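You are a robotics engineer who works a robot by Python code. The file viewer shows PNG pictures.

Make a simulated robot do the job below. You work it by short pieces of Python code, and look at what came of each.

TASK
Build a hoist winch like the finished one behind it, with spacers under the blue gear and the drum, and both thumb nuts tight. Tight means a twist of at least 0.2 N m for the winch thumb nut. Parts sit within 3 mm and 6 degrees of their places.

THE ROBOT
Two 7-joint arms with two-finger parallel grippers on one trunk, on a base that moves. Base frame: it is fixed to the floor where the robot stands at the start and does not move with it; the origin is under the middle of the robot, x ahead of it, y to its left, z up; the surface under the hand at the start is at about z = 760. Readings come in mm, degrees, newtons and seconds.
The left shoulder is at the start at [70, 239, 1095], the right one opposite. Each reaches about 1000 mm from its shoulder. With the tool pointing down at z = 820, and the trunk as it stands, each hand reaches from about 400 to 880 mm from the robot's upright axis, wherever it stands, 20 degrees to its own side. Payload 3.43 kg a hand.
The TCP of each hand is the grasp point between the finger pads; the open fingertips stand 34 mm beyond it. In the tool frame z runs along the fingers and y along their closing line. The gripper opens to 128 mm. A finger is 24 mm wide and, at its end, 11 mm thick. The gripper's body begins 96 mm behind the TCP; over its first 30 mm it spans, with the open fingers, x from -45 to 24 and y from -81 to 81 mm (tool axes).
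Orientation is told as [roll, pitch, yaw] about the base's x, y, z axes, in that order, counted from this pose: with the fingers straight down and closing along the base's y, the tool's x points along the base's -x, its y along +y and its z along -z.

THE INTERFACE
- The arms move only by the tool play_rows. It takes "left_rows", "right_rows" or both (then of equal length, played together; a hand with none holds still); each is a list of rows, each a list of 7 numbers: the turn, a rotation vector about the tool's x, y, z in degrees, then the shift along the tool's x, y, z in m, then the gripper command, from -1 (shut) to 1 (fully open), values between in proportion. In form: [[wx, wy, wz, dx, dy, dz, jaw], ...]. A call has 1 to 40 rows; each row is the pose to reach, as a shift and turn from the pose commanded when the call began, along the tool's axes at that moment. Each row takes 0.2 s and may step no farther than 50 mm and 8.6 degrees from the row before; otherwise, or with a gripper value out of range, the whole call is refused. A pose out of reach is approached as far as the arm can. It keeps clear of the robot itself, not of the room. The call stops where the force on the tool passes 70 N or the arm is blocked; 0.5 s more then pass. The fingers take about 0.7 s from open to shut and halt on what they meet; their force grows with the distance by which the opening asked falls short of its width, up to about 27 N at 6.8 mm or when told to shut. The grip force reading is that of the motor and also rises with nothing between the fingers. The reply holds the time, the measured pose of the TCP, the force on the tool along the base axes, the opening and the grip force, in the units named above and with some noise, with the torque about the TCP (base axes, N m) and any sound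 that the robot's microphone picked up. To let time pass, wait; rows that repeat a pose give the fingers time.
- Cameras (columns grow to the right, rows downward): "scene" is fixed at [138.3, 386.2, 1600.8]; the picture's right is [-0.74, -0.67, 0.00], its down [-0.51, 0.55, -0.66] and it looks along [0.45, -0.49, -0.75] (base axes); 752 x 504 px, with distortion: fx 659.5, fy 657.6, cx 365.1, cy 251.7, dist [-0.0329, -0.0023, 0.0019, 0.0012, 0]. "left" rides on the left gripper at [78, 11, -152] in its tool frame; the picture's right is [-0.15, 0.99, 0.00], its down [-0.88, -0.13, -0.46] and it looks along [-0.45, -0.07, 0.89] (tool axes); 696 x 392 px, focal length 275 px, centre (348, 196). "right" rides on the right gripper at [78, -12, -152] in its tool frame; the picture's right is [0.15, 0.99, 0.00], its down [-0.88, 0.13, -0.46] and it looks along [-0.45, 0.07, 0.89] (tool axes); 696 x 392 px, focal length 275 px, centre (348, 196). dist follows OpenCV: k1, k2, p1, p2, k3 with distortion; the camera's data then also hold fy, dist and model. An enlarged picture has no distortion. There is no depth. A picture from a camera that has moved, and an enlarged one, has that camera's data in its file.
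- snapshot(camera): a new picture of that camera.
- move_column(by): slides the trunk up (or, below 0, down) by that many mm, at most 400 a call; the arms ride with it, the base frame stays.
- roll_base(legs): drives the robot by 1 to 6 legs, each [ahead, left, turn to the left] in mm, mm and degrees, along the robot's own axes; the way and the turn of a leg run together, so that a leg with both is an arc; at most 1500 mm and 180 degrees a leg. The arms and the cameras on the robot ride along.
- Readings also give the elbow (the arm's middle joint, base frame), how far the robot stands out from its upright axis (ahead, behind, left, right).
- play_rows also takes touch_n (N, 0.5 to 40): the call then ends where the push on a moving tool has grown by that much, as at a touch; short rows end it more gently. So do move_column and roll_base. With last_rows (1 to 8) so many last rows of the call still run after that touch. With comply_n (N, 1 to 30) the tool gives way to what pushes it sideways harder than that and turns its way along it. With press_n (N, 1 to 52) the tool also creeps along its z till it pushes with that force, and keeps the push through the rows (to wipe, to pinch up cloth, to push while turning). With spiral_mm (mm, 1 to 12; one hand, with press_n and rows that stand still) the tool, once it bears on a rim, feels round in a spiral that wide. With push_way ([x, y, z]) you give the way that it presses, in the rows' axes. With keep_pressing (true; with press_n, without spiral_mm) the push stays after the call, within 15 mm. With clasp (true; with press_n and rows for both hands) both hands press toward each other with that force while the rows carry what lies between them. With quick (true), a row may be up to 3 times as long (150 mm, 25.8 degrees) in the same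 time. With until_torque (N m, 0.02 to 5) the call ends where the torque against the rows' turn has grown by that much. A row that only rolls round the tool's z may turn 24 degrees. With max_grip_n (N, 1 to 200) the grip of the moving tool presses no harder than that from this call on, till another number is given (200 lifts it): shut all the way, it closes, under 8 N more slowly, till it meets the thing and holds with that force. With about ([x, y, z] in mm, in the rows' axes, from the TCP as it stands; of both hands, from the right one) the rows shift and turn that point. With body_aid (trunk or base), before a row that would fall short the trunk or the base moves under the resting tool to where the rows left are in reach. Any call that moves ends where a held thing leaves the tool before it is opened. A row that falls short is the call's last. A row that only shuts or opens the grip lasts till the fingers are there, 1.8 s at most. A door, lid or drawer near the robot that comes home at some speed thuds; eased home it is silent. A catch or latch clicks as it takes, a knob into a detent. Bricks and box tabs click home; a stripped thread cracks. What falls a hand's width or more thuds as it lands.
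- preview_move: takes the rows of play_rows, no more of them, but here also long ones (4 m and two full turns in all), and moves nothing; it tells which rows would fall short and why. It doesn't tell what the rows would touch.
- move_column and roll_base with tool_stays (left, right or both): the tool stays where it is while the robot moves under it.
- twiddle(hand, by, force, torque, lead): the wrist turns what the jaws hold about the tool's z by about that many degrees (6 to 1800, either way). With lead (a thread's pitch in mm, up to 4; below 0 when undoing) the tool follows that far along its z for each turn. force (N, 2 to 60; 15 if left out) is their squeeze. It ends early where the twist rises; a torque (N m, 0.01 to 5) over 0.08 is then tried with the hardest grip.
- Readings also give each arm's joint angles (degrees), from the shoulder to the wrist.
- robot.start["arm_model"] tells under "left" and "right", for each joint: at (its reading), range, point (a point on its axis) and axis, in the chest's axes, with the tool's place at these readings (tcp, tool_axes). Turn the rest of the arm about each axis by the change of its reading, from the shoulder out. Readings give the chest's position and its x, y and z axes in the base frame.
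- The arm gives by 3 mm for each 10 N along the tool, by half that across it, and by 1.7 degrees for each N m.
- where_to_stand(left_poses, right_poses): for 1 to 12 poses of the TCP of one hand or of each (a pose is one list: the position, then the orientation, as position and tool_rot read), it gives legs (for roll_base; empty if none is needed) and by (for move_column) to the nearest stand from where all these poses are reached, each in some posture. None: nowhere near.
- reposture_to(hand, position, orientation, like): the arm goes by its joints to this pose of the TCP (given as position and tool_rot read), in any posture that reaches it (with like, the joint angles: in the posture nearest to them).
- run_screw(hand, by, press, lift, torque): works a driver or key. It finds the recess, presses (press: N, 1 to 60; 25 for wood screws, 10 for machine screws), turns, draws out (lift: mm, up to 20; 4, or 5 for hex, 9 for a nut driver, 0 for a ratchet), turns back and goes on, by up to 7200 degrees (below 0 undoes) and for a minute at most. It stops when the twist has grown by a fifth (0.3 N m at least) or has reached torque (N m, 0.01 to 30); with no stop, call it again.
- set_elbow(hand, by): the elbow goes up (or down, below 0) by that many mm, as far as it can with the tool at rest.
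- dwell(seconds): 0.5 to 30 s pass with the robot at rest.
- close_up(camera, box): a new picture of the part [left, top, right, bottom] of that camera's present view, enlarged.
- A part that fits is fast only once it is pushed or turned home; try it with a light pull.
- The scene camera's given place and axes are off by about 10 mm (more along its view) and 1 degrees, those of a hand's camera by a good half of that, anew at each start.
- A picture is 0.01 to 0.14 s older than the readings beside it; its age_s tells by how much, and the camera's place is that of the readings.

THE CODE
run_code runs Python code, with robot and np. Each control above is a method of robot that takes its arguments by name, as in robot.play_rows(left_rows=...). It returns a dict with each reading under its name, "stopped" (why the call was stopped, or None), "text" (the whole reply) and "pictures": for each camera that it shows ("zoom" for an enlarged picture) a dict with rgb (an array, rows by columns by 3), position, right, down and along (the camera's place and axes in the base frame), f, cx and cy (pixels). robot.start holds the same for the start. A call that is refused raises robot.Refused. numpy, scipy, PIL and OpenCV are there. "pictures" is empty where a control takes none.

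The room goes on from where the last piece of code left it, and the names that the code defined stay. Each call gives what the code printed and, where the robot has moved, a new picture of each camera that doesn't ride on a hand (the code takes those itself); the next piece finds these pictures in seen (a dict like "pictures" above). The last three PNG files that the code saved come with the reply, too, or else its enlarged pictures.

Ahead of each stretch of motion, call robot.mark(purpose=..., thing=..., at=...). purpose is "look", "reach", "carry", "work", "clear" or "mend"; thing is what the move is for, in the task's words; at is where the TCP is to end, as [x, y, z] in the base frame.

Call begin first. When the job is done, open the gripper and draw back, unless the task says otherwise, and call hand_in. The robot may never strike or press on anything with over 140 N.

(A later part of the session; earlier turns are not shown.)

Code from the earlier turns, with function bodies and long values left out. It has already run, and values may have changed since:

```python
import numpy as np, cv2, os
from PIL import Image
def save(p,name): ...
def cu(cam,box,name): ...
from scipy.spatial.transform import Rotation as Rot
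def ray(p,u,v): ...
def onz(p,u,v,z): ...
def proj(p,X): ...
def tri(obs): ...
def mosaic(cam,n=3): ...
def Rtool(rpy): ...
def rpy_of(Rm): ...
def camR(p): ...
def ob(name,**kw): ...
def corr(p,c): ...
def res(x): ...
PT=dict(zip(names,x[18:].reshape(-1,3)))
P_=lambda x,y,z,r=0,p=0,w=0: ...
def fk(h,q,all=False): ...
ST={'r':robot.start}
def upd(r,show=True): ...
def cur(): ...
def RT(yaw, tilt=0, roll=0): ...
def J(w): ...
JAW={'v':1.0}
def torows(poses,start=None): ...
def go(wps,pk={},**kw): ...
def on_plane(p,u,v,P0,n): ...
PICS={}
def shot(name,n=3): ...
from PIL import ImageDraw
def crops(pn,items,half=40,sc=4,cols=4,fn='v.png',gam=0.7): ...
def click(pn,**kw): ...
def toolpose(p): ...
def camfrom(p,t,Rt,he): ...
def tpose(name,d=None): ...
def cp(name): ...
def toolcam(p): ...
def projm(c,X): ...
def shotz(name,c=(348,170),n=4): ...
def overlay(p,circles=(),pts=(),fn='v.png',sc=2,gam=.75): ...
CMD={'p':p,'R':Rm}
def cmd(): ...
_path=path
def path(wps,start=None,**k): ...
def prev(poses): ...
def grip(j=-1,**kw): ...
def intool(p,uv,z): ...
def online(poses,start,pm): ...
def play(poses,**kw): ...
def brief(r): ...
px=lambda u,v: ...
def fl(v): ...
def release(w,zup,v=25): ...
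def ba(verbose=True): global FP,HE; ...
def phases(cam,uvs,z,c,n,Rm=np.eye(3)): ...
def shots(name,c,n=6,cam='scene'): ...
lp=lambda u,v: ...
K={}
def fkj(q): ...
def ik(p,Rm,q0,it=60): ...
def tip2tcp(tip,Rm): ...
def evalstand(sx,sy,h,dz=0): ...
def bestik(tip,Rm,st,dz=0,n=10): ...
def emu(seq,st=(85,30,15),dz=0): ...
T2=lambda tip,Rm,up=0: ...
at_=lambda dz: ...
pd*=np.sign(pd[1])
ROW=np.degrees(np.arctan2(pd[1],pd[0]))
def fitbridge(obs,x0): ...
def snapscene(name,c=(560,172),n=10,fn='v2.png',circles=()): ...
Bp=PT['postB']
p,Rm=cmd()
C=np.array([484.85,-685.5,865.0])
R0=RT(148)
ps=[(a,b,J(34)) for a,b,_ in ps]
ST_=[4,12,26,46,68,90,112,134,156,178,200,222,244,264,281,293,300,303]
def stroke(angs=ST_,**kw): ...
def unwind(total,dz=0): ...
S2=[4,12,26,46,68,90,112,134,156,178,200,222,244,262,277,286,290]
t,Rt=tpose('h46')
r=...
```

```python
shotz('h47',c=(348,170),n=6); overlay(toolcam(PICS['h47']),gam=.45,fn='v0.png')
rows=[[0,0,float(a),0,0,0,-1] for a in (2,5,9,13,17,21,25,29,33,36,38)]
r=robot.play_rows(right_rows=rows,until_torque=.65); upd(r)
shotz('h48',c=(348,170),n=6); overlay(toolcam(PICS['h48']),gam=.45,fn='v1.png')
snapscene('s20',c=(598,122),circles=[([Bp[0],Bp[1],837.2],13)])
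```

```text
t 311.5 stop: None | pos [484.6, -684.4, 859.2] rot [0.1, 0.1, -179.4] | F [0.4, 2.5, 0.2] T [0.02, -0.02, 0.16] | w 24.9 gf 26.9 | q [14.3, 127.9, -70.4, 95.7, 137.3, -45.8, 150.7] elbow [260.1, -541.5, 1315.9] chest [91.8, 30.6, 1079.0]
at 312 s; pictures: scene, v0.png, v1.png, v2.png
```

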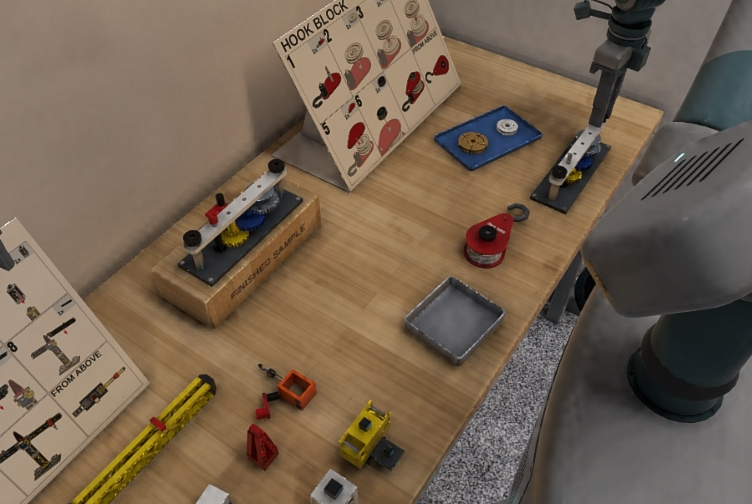

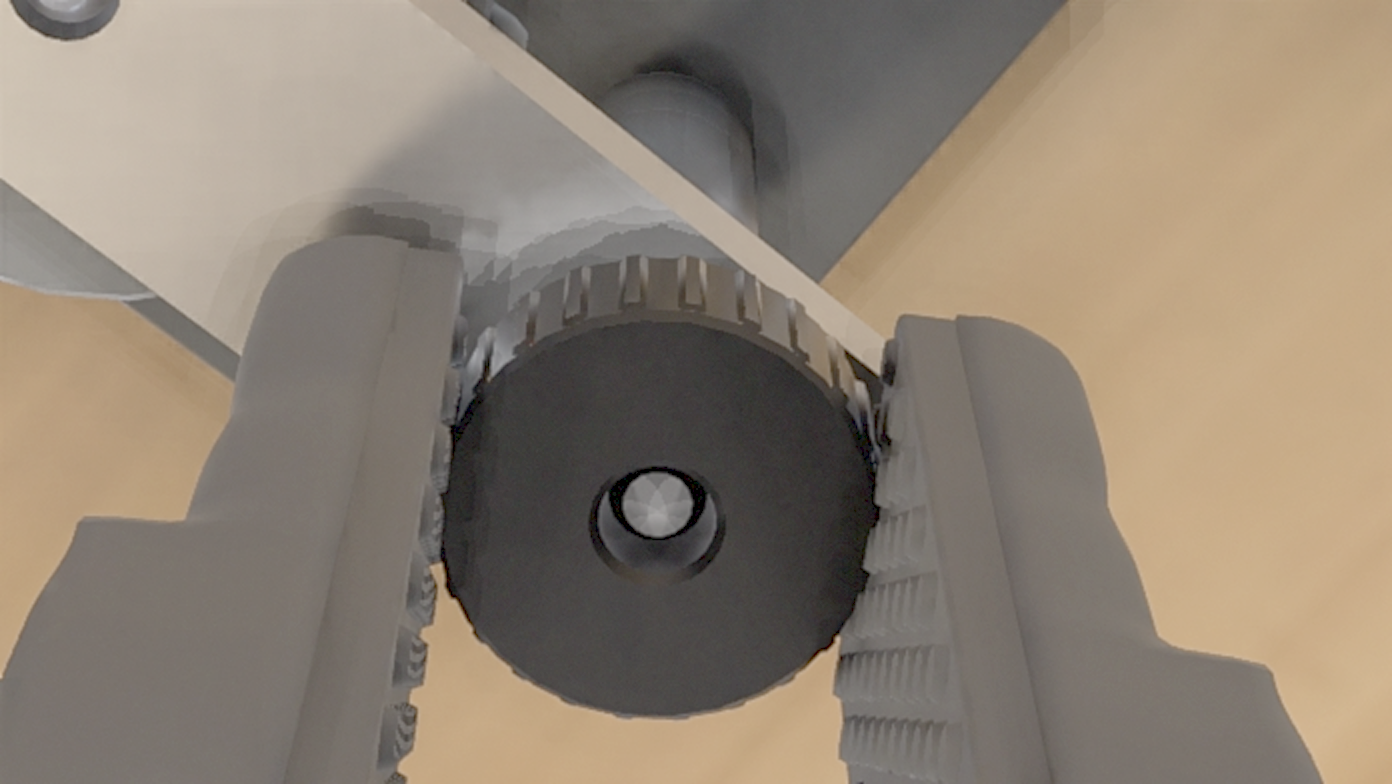

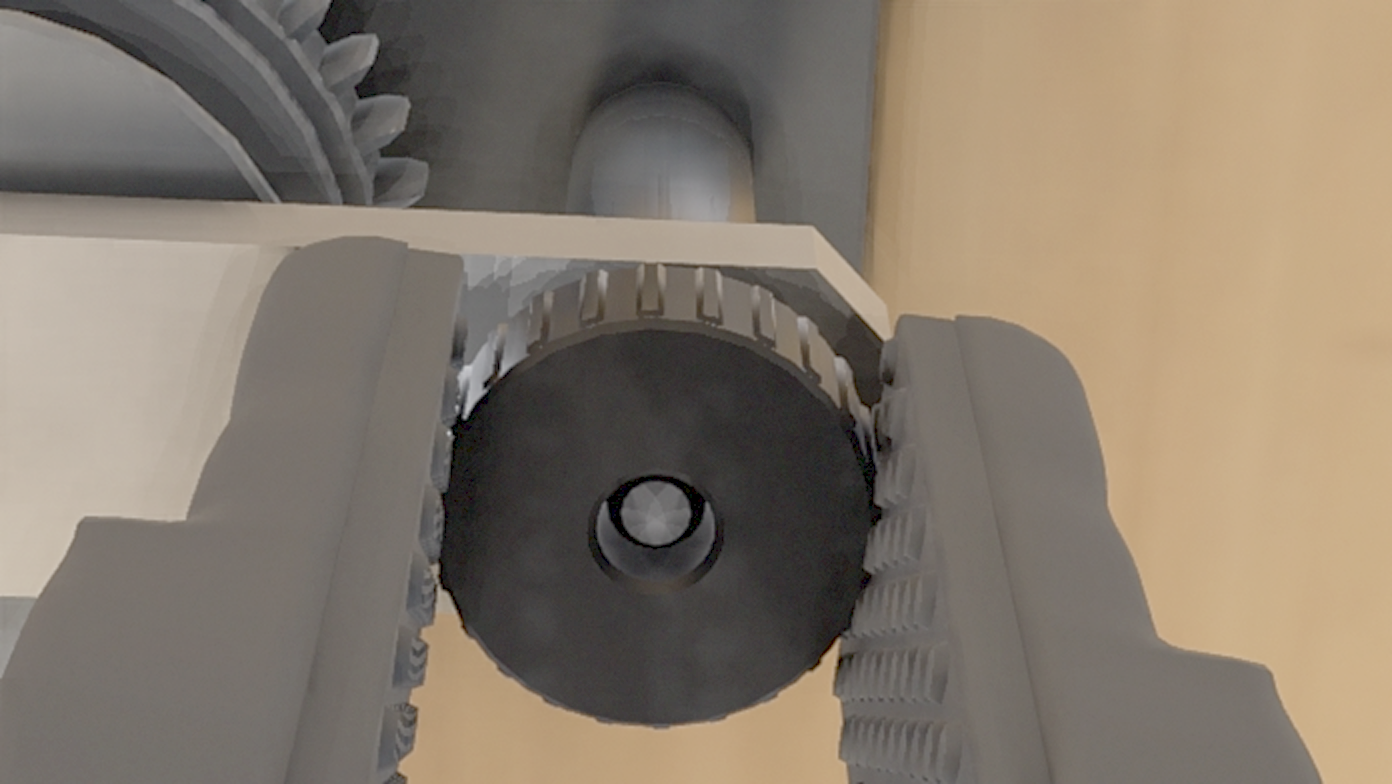

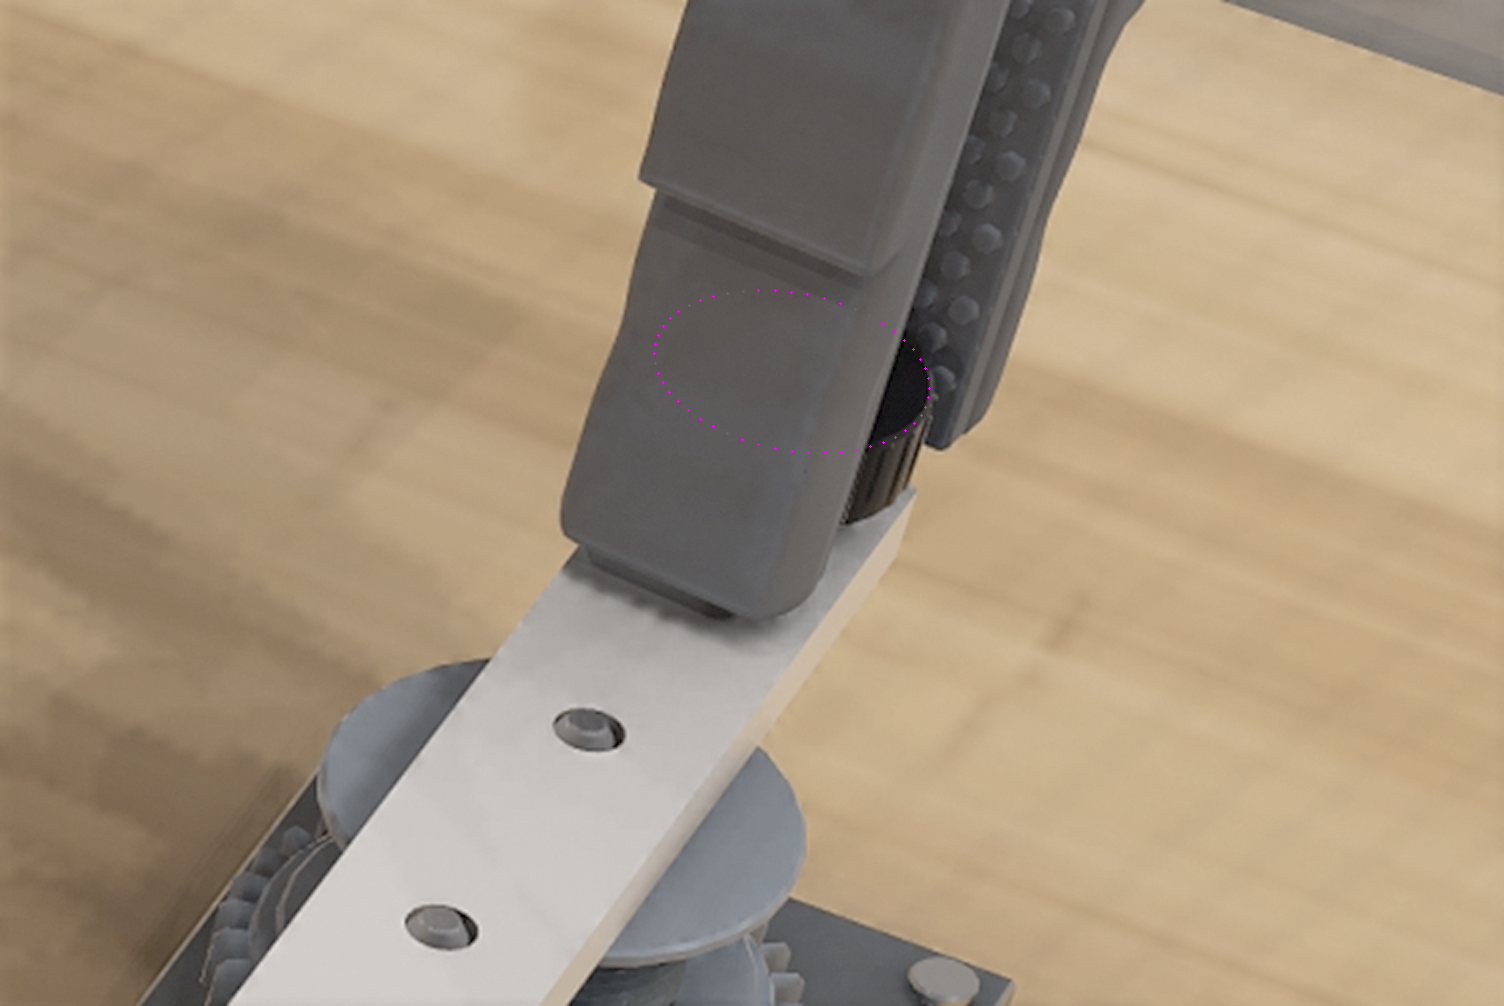

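```python
for i in range(3):
    r=robot.dwell(seconds=0.5); ST['r']=r; print(r['time'],r['right_ft_torque'],r['right_tool_rot'],r['right_grip_width'],r['right_gripper_force'],[ (k,r[k]) for k in r if 'mean' in k and 'left' not in k])
```

```text
312.0 [0.01, -0.04, 0.09] [0.0, 0.2, -179.6] 24.9 27.6 [('right_mean force', [0.76, 2.41, 0.4])]
312.5 [0.02, -0.01, 0.09] [0.0, 0.2, -179.6] 24.9 26.8 [('right_mean force', [0.61, 2.93, 0.29])]
313.0 [-0.06, -0.01, 0.07] [0.0, 0.2, -179.7] 24.9 27.0 [('right_mean force', [0.85, 2.51, 0.48])]
at 313 s; pictures: scene
```

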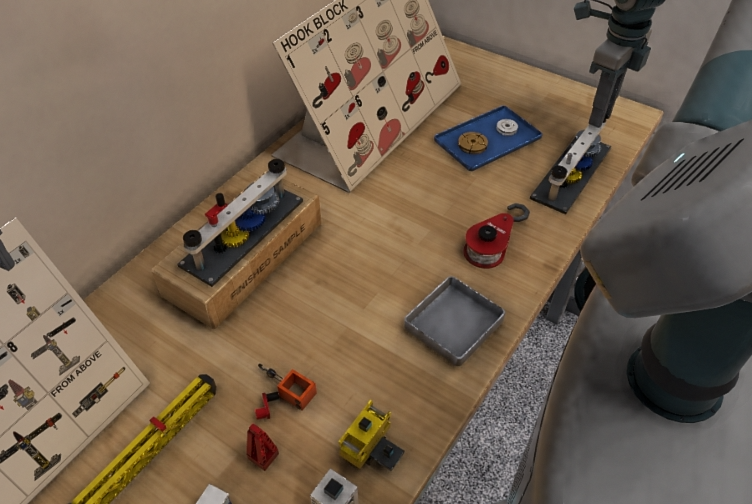

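```python
CMD['p']=np.array([484.3,-685.7,859.5]); CMD['R']=Rtool([.1,.1,-179.8])
xc=np.array([np.cos(np.radians(-32.9)),np.sin(np.radians(-32.9)),0]); zc=np.array([xc[1],-xc[0],0]); 
AC=(K['knob_under']+K['knob_top']+K['hub_under']+K['hub_top'])/4; AC[2]=767.5; print(AC,xc,zc)
Rk=RT(57.1,30)
tipc=AC+zc*(5.2-12*np.cos(np.radians(30))); tipc[2]=762.0+6; Gk=tip2tcp(tipc,Rk); print(Gk)
Rf=RT(ROW-90,-60)
SH=np.array([*PT['stub'][:2],847.0]); ACf=SH-np.r_[pd,0]*10
Gf=ACf-Rf@(Rk.T@(AC-Gk)); print(Gf)
def dense(wps,start,dz,v=47):
    return [(a-[0,0,dz],b,c) for a,b,c in _path(wps,start=start,v=v,wv=8.2,blend=40)]
for dz in (160,200,240):
    s=(CMD['p']+[0,0,dz],CMD['R'])
    seq=[((540,-560,1050),RT(-110)),((620,-330,1000),RT(-30,10)),(Gk+[0,0,130],RT(50,28)),(Gk,Rk),(Gk+[0,0,120],Rk),((600,-200,950),RT(30,-15)),(Gf+[0,0,70],Rf),(Gf,Rf),(Gf+[50,5,30],Rf)]
    print(dz,prev([(np.array(a,float)-[0,0,dz],b,0) for a,b in seq]))
```

```text
[554.33 135.39 767.5 ] [ 0.84 -0.54  0.  ] [-0.54 -0.84  0.  ]
[547.91 125.48 797.44]
[ 499.45 -545.15  858.81]
160 right hand would fall short: row 3, 4, 5, 6, 7, 8, 9 (row 3: joint 2, 7 at its end (1 is at the shoulder); short by 332.0 mm and 198.0 degrees; another posture of the arm reaches the last pose; with body_aid the robot looks for a place from which the rows are in reach)
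200 right hand would fall short: row 3, 4, 5, 6, 7, 8, 9 (row 3: joint 2, 7 at its end (1 is at the shoulder); short by 345.0 mm and 207.0 degrees; another posture of the arm reaches the last pose; with body_aid the robot looks for a place from which the rows are in reach)
240 right hand would fall short: row 3 (row 3: joint 6, 7 at its end (1 is at the shoulder); short by 341.0 mm and 204.0 degrees; another posture of the arm reaches the last pose; with body_aid the robot looks for a place from which the rows are in reach)
at 313 s; pictures: scene
```

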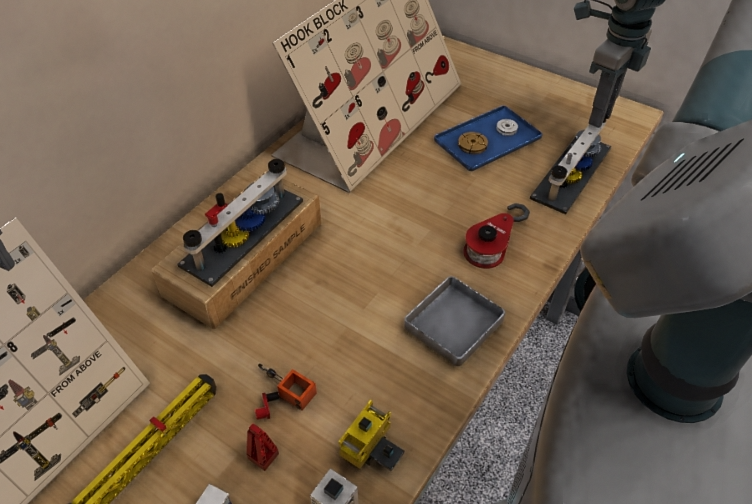

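```python
def torows(poses,start=None):
    p0,R0=cur() if start is None else start; rows=[]; last=np.zeros(3)
    for p,Rm,j in poses:
        w=np.degrees(Rot.from_matrix(R0.T@Rm).as_rotvec()); n=np.linalg.norm(w)
        if n>1e-6:
            w2=w*(n-360)/n
            if np.linalg.norm(w2-last)<np.linalg.norm(w-last): w=w2
        last=w; rows.append([*map(float,w),*map(float,R0.T@(p-p0)/1000),float(j)])
    return rows
for dz in (160,200,240):
    seq=[((500,-650,1070),RT(-130)),((540,-560,1050),RT(-70)),((600,-400,1010),RT(-10,5)),((620,-200,980),RT(30,15)),(Gk+[0,0,130],RT(50,28)),(Gk,Rk),(Gk+[0,0,120],Rk),((600,-50,940),RT(40,10)),((600,-200,950),RT(25,-15)),((560,-400,940),RT(12,-40)),(Gf+[0,0,70],Rf),(Gf,Rf),(Gf+[50,5,30],Rf)]
    try: print(dz,prev([(np.array(a,float)-[0,0,dz],b,0) for a,b in seq]))
    except robot.Refused as e: print(e)
```

```text
160 every row is in reach
200 every row is in reach
240 every row is in reach
at 313 s; pictures: scene
```

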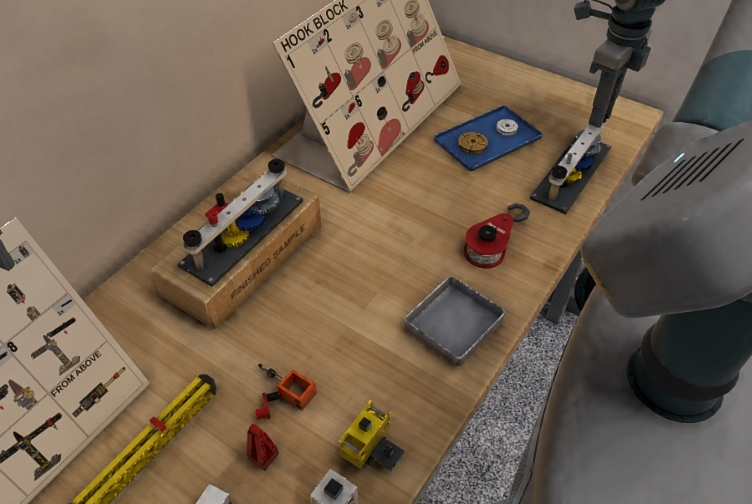

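```python
def boxdist(P,o,ax,lo,hi):
    Q=(P-o)@ax; return np.linalg.norm(np.maximum(np.maximum(lo-Q,Q-hi),0),axis=1).min()
def fingerpts(t,Rm,w):
    g=np.array([[x_,s*(w/2+y_*(11 if z_>4 else 18)),z_] for x_ in np.linspace(-12,12,9) for y_ in (0,.5,1) for s in (-1,1) for z_ in np.linspace(34,-96,66)]); return t+g@Rm.T
ax6=Rot.from_euler('z',6.4,degrees=True).as_matrix()
for dz in (0,10,30):
    Pf=fingerpts(Gk+[0,0,dz],Rk,46)
    print(dz,'table',Pf[:,2].min()-760.7,'trolley',boxdist(Pf,np.array([555,110,760.7]),ax6,np.array([-42,-34,0]),np.array([0,0,26.3])),'hook',boxdist(Pf,np.array([555,110,760.7]),ax6,np.array([0,-22,0]),np.array([54,-12,22])),'Aframe',boxdist(Pf,np.array([521.2,176.5,760.7]),ax6,np.array([-29,0,0]),np.array([0,29,80])))
p,Rm=cmd()
robot.mark(purpose='clear',thing='thumb nut',at=fl([p[0],p[1],1060]))
release(36,0)
r=robot.move_column(by=200); upd(r); CMD['p']=CMD['p']+[0,0,200]; print(cur()[0]-CMD['p'],r['left_position'])
robot.mark(purpose='reach',thing='crank',at=fl(Gk))
wps=[((500,-650,1055),RT(-140),J(38)),((545,-540,1040),RT(-80),J(40)),((600,-380,1005),RT(-20,5),J(42)),((605,-170,965),RT(25,16),J(46)),(Gk+[0,-15,125],RT(54,29),J(46)),(Gk+[0,0,35],Rk,J(46),22)]
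ps=path(wps,blend=35,v=47,wv=8.3); print(len(ps),prev(ps))
```

```text
0 table 1.2999999999999545 trolley 7.072562838639182 hook 2.465156539426796 Aframe 16.16961591419796
10 table 11.299999999999955 trolley 10.511146911659784 hook 6.392660236635117 Aframe 16.16961591419796
30 table 31.299999999999955 trolley 18.31637877160339 hook 14.984908604344108 Aframe 16.16961591419796
t 313.8 stop: None | pos [483.6, -686.7, 859.7] rot [0.0, 0.1, -179.7] | F [0.0, -0.1, 0.5] T [0.01, -0.01, -0.02] | w 35.6 gf 0.0 | q [14.2, 127.9, -70.3, 95.5, 137.4, -45.9, 150.8] elbow [260.1, -541.5, 1315.9] chest [91.5, 28.5, 1079.5]
    right_mean force : [0.34, 0.75, 0.23]
   cmd [ 484.3 -685.7  859.5] err [-0.7 -1.   0.2] [0.1 0.  0.1]
t 316.8 stop: None | pos [484.6, -686.9, 1060.2] rot [0.0, 0.1, -179.7] | F [0.8, 0.0, 0.0] T [0.0, 0.01, 0.01] | w 35.6 gf 0.2 | q [14.0, 128.1, -70.3, 95.4, 137.8, -46.0, 150.5] elbow [262.8, -539.4, 1512.7] chest [92.3, 28.3, 1275.7]
[ 0.3 -1.2  0.7] [714.8, 363.9, 1317.6]
39 every row is in reach
at 317 s; pictures: scene
```

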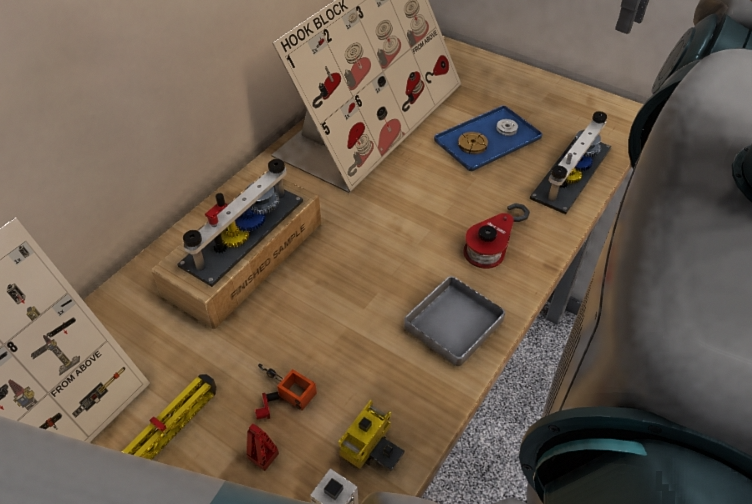

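```python
S_=cp('S');L_=cp('L');R_=cp('R')
print('pulley',tri([(S_,815,1122),(L_,880,122),(R_,1689,514)]),'rope',tri([(S_,848,1138),(L_,866,68)]),'tip',tri([(S_,781,1099),(L_,896,168),(R_,1678,548)]))
shots('s21',(578,160),n=4.5); overlay(cp('s21'),[([*PT['postA'][:2],837.3],13),([*PT['postB'][:2],837.3],13),([*PT['stub'][:2],844.7],3)],fn='v0.png',gam=.6)
r=play(ps)
m=shot('h49'); Image.fromarray(m['rgb'][200:800,550:1550]).resize((1500,900),Image.LANCZOS).save('v.png')
shots('s22',(272,390),n=5); overlay(cp('s22'),fn='v2.png',gam=.6)
```

```text
pulley (array([584.  ,  96.03, 773.96]), [0.6, 0.1, 0.6]) rope (array([560.6 ,  95.37, 782.51]), [0.5, 0.5]) tip (array([605.6 ,  98.98, 775.15]), [1.1, 0.7, 0.5])
t 325.8 stop: None | pos [547.5, 124.1, 832.0] rot [-0.3, -30.0, 57.2] | F [0.3, -0.2, 0.3] T [0.0, 0.0, 0.02] | w 45.8 gf 0.1 | q [29.4, 28.2, -62.7, 126.4, 25.1, -84.7, 31.4] elbow [460.2, -302.5, 945.4] chest [92.9, 30.6, 1279.5]
   cmd [547.91 125.48 832.44] err [-0.41 -1.38 -0.44] [-0.14 -0.22 -0.05]
at 326 s; pictures: scene, v0.png, v.png, v2.png
```

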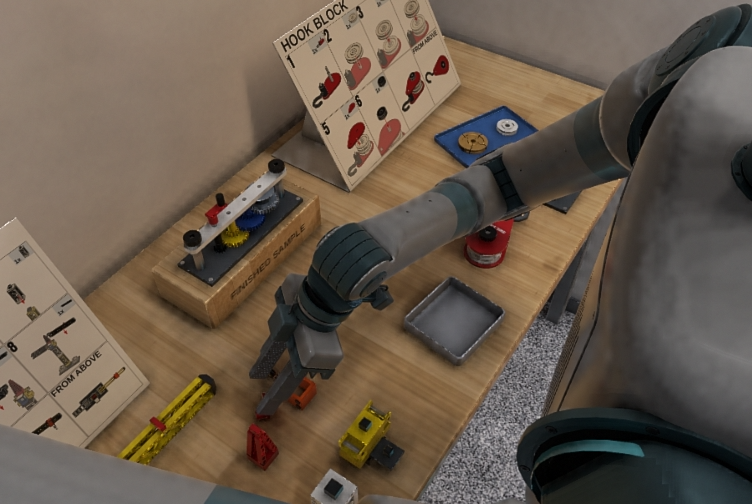

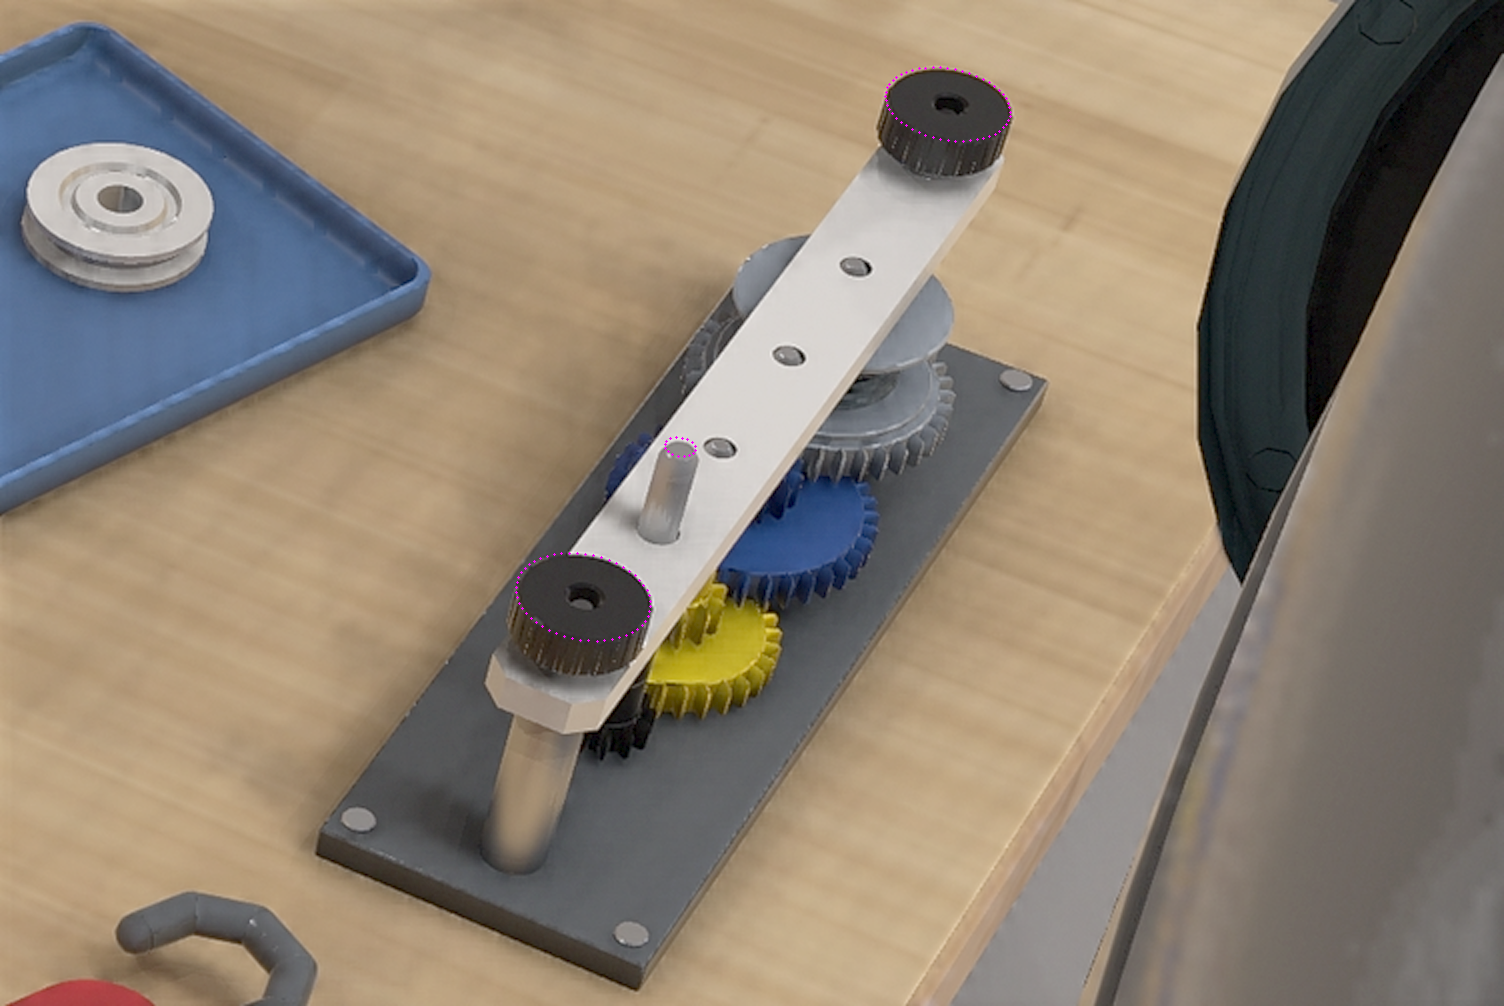

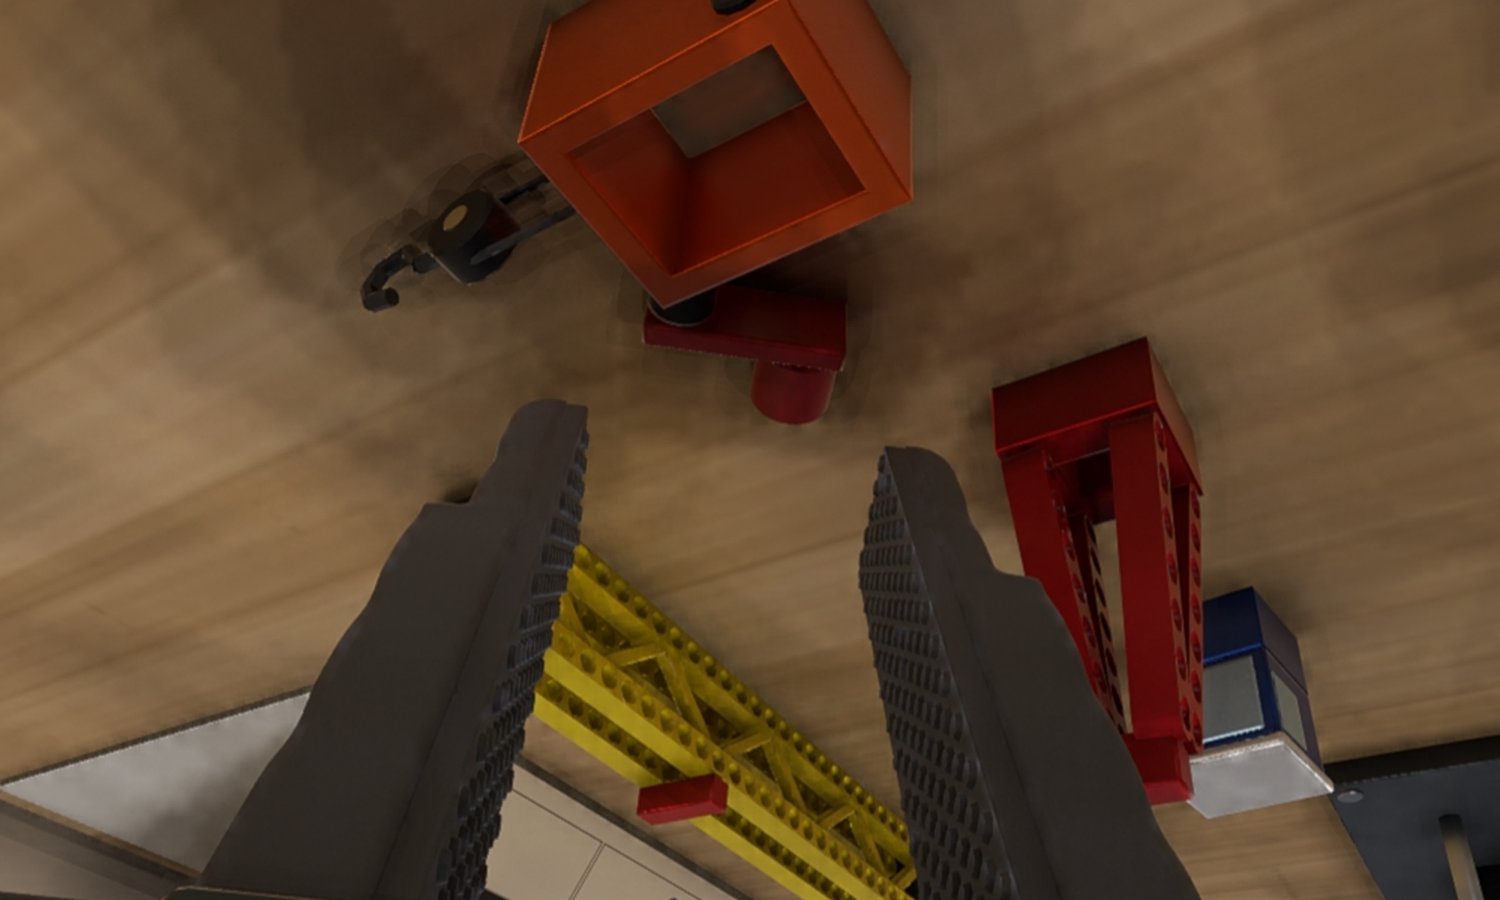

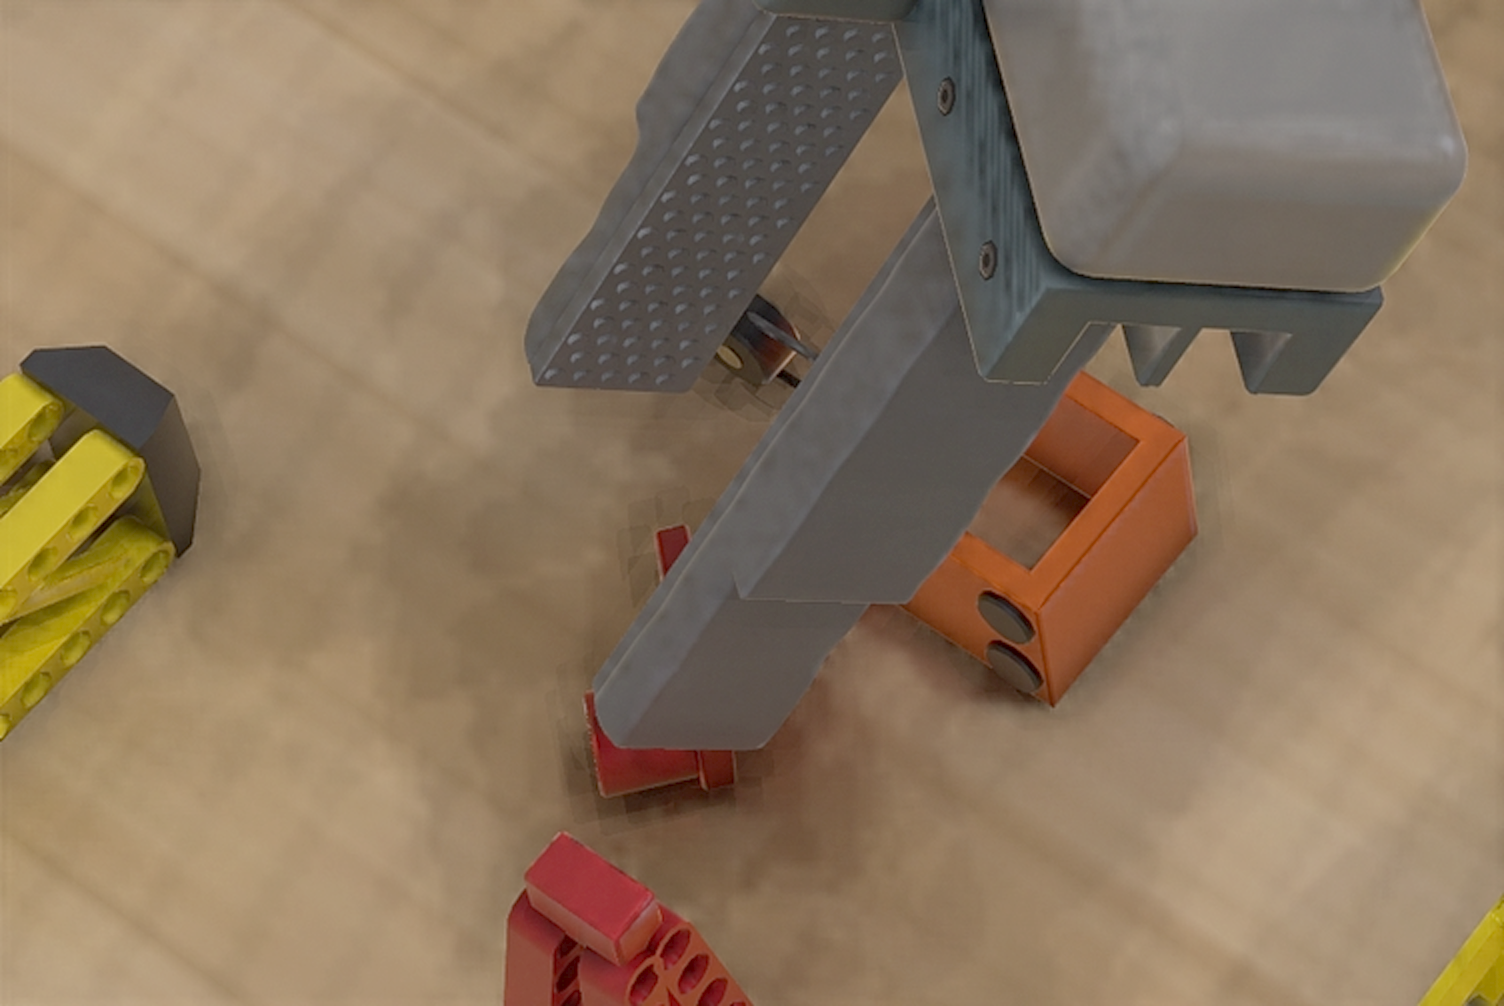

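```python
def crankpts(C,Rc):
    # C: centre of the arm; Rc columns: x hub->knob, y across, z hub->knob top
    P=[]
    for a in np.linspace(-18,18,19):
        for y_ in(-6.5,6.5):
            for z_ in(-2.4,2.4): P.append([a,y_,z_])
    for y_ in np.linspace(-6.5,6.5,7):
        for a in(-18,18):
            for z_ in(-2.4,2.4): P.append([a,y_,z_])
    for th in np.linspace(0,2*np.pi,28,endpoint=False):
        P+= [[-10+7.5*np.cos(th),7.5*np.sin(th),-16.4],[12+5.5*np.cos(th),5.5*np.sin(th),20.4]]
    return C+np.array(P)@Rc.T
def dots(p,P,fn,sc=2,gam=.5):
    a=(255*(cv2.resize(p['rgb'],None,fx=sc,fy=sc,interpolation=cv2.INTER_CUBIC)/255.)**gam).astype(np.uint8); im=Image.fromarray(a); d=ImageDraw.Draw(im)
    for X in P:
        q=(proj(p,X)+.5)*sc-.5; d.ellipse([q[0]-1,q[1]-1,q[0]+1,q[1]+1],fill=(0,255,255))
    im.save(fn)
Rc0=np.array([xc,[0,0,1],zc]).T; print(np.linalg.det(Rc0))
shotz('h50',c=(349,140),n=6); dots(cp('h50'),crankpts(AC,Rc0),'v.png'); dots(cp('sc1'),crankpts(AC,Rc0),'v1.png')
ss_=cp('ss1'); sa,sb=PT['snA'],PT['snB']; u=(sb-sa)/np.linalg.norm(sb-sa); hub=sa+u*44.08; hub[2]=917.3
Rs=np.array([u,np.cross([0,0,1],u),[0,0,1]]).T; dots(ss_,crankpts(hub+u*10,Rs),'v2.png')
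```

```text
1.0
at 326 s; pictures: v.png, v1.png, v2.png
```

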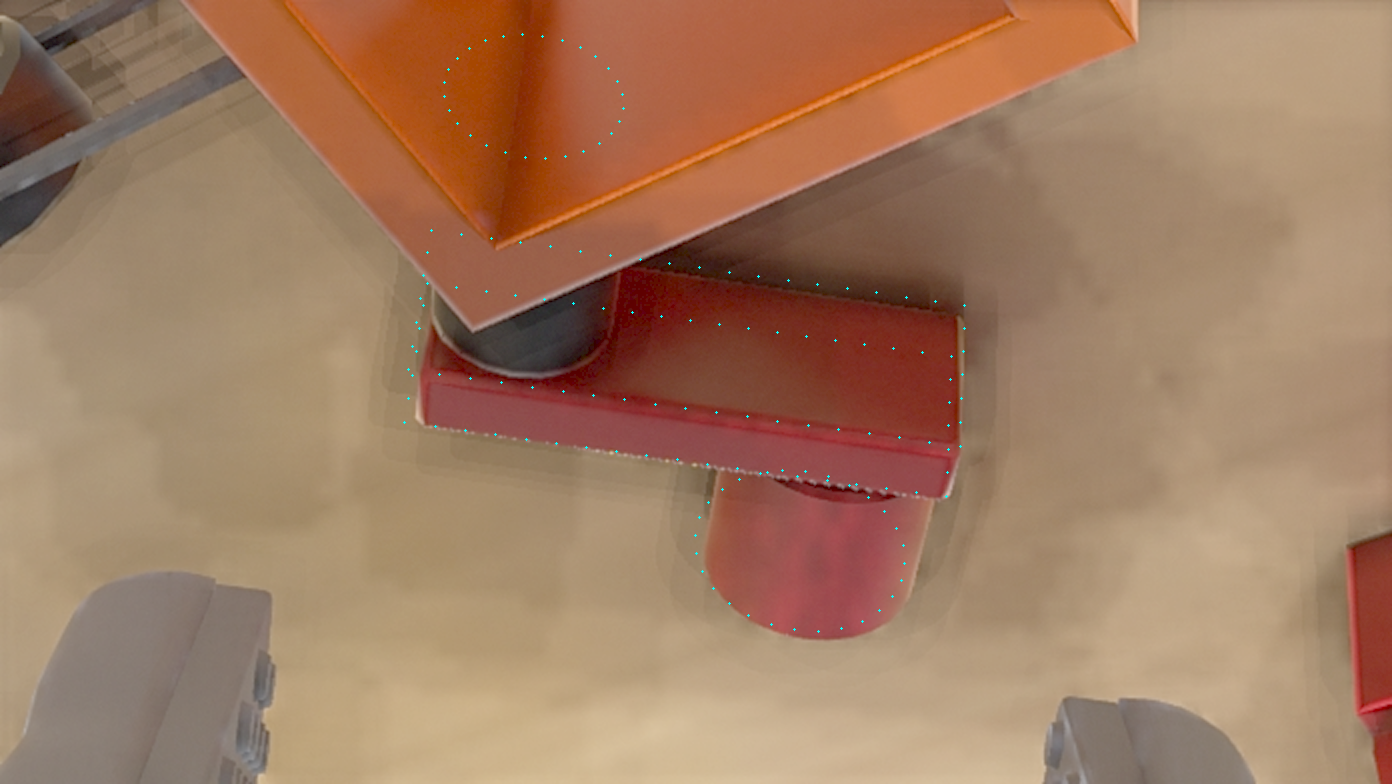

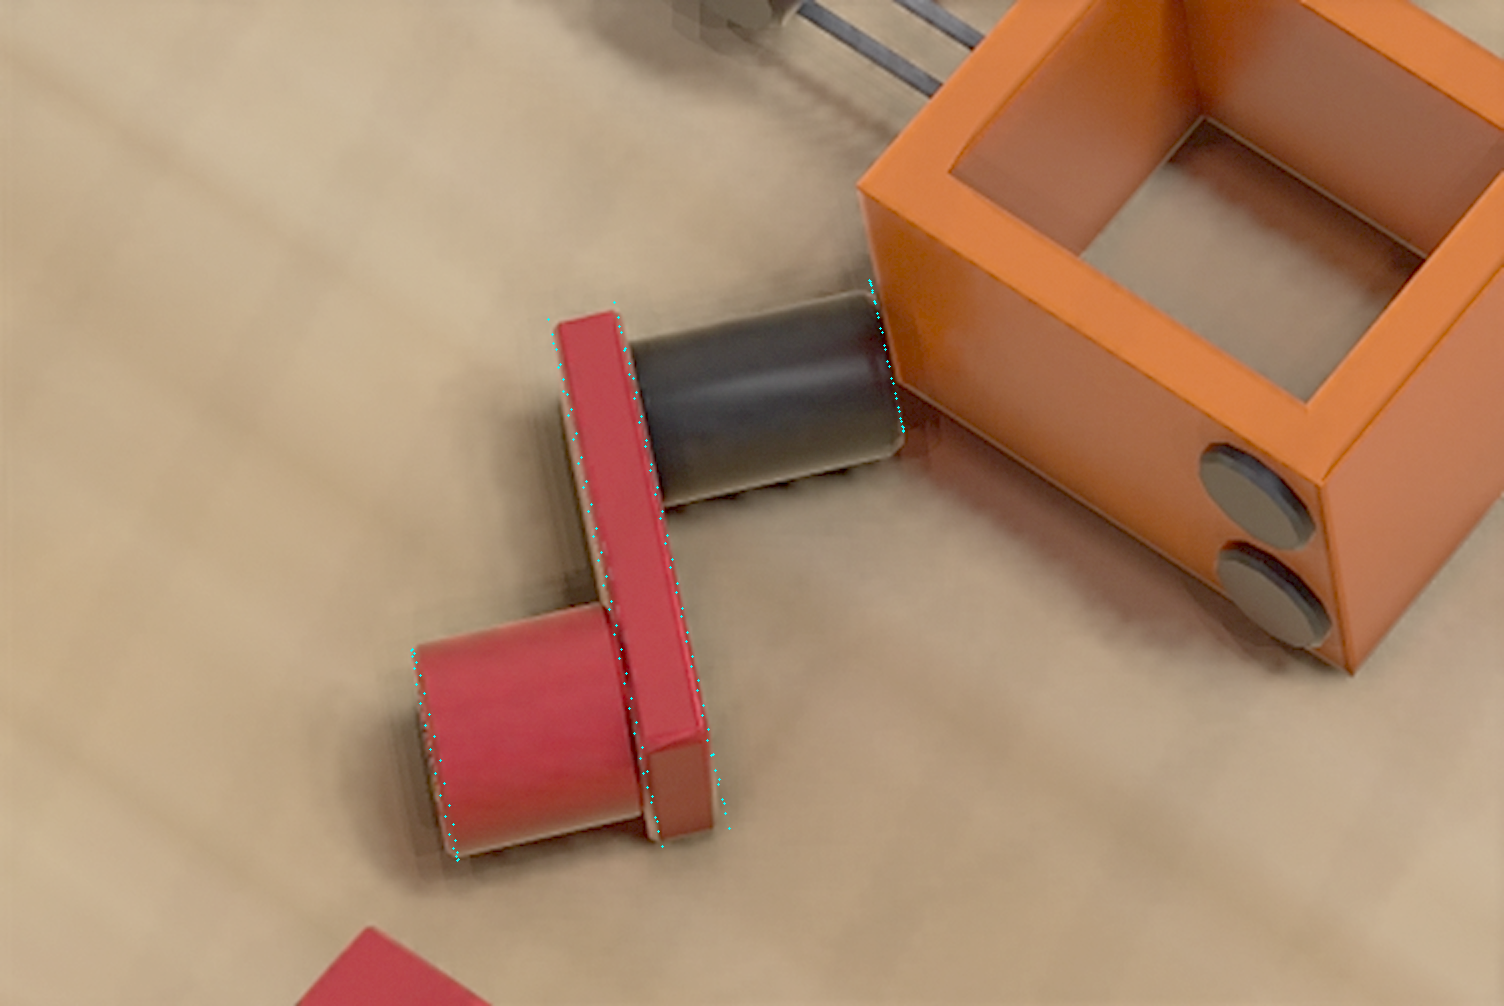

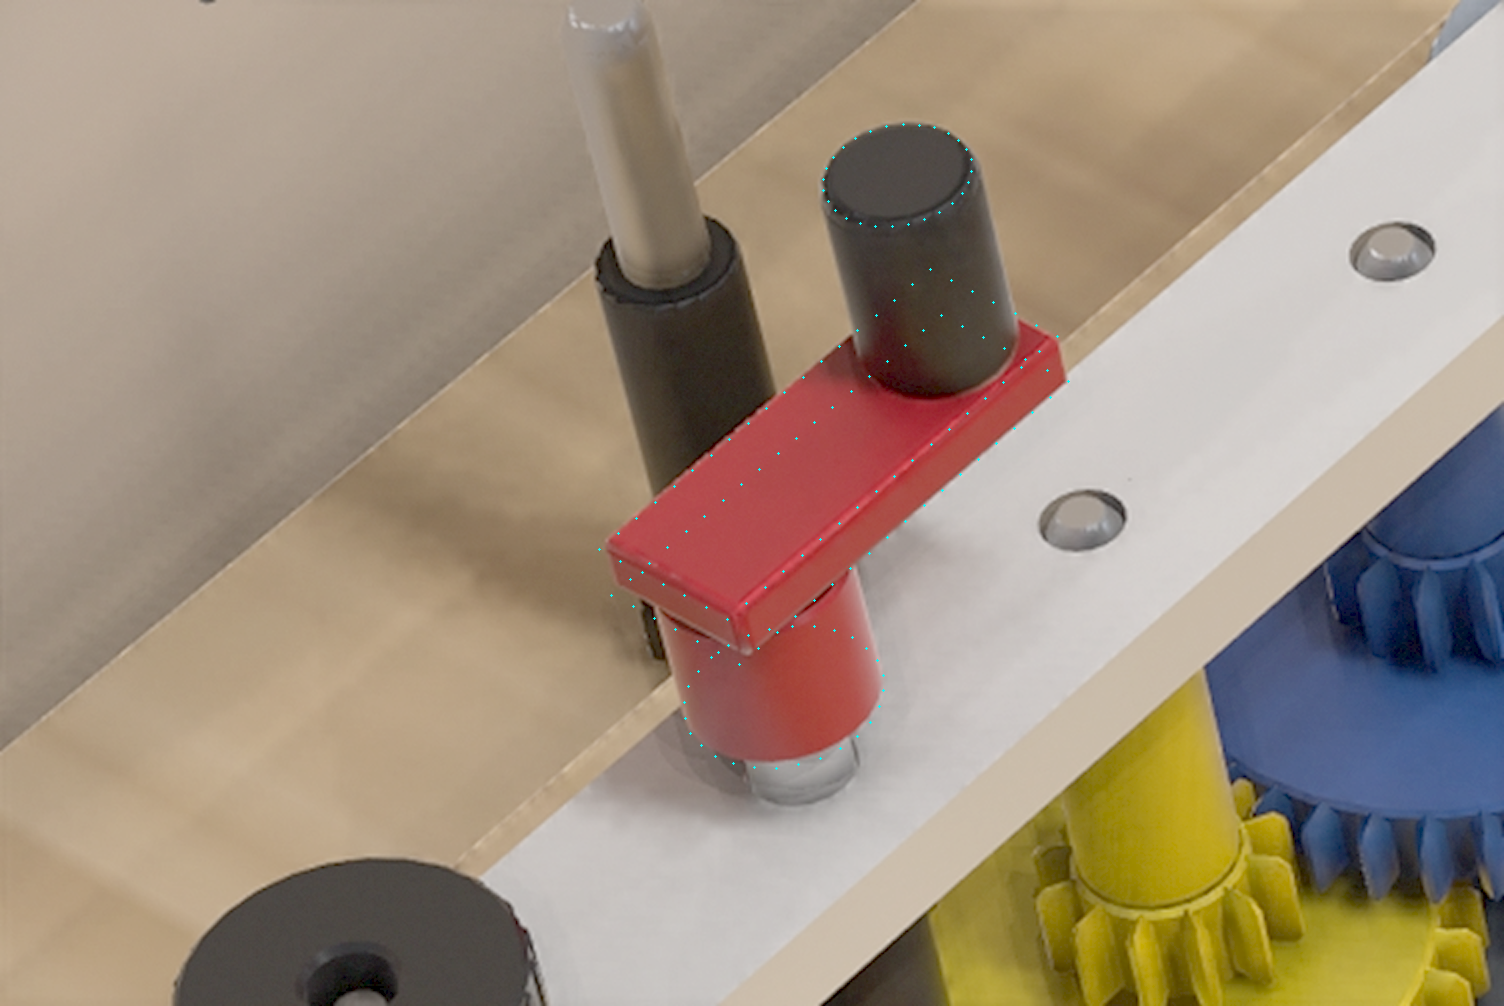

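```python
G=Gk-zc*1.5+[.2,.9,.7]
r=go([(G+[0,0,9],Rk,J(45),9),(G,Rk,J(44),3.5)],pk=dict(acc=7,blend=0),touch_n=4)
shotz('h51',c=(345,165),n=4); dots(cp('h51'),crankpts(AC,Rc0),'v0.png')
```

```text
t 328.3 stop: None | pos [546.1, 126.0, 798.1] rot [-0.1, -29.8, 57.1] | F [-0.2, -0.3, -0.3] T [0.01, 0.01, -0.01] | w 44.2 gf 0.0 | q [27.1, 28.0, -63.8, 122.2, 22.7, -79.9, 30.1] elbow [446.2, -302.8, 938.8] chest [92.8, 30.5, 1279.5]
   cmd [548.93 127.64 798.14] err [-2.83 -1.64 -0.04] [-0.22  0.04 -0.05]
at 328 s; pictures: scene, v0.png
```

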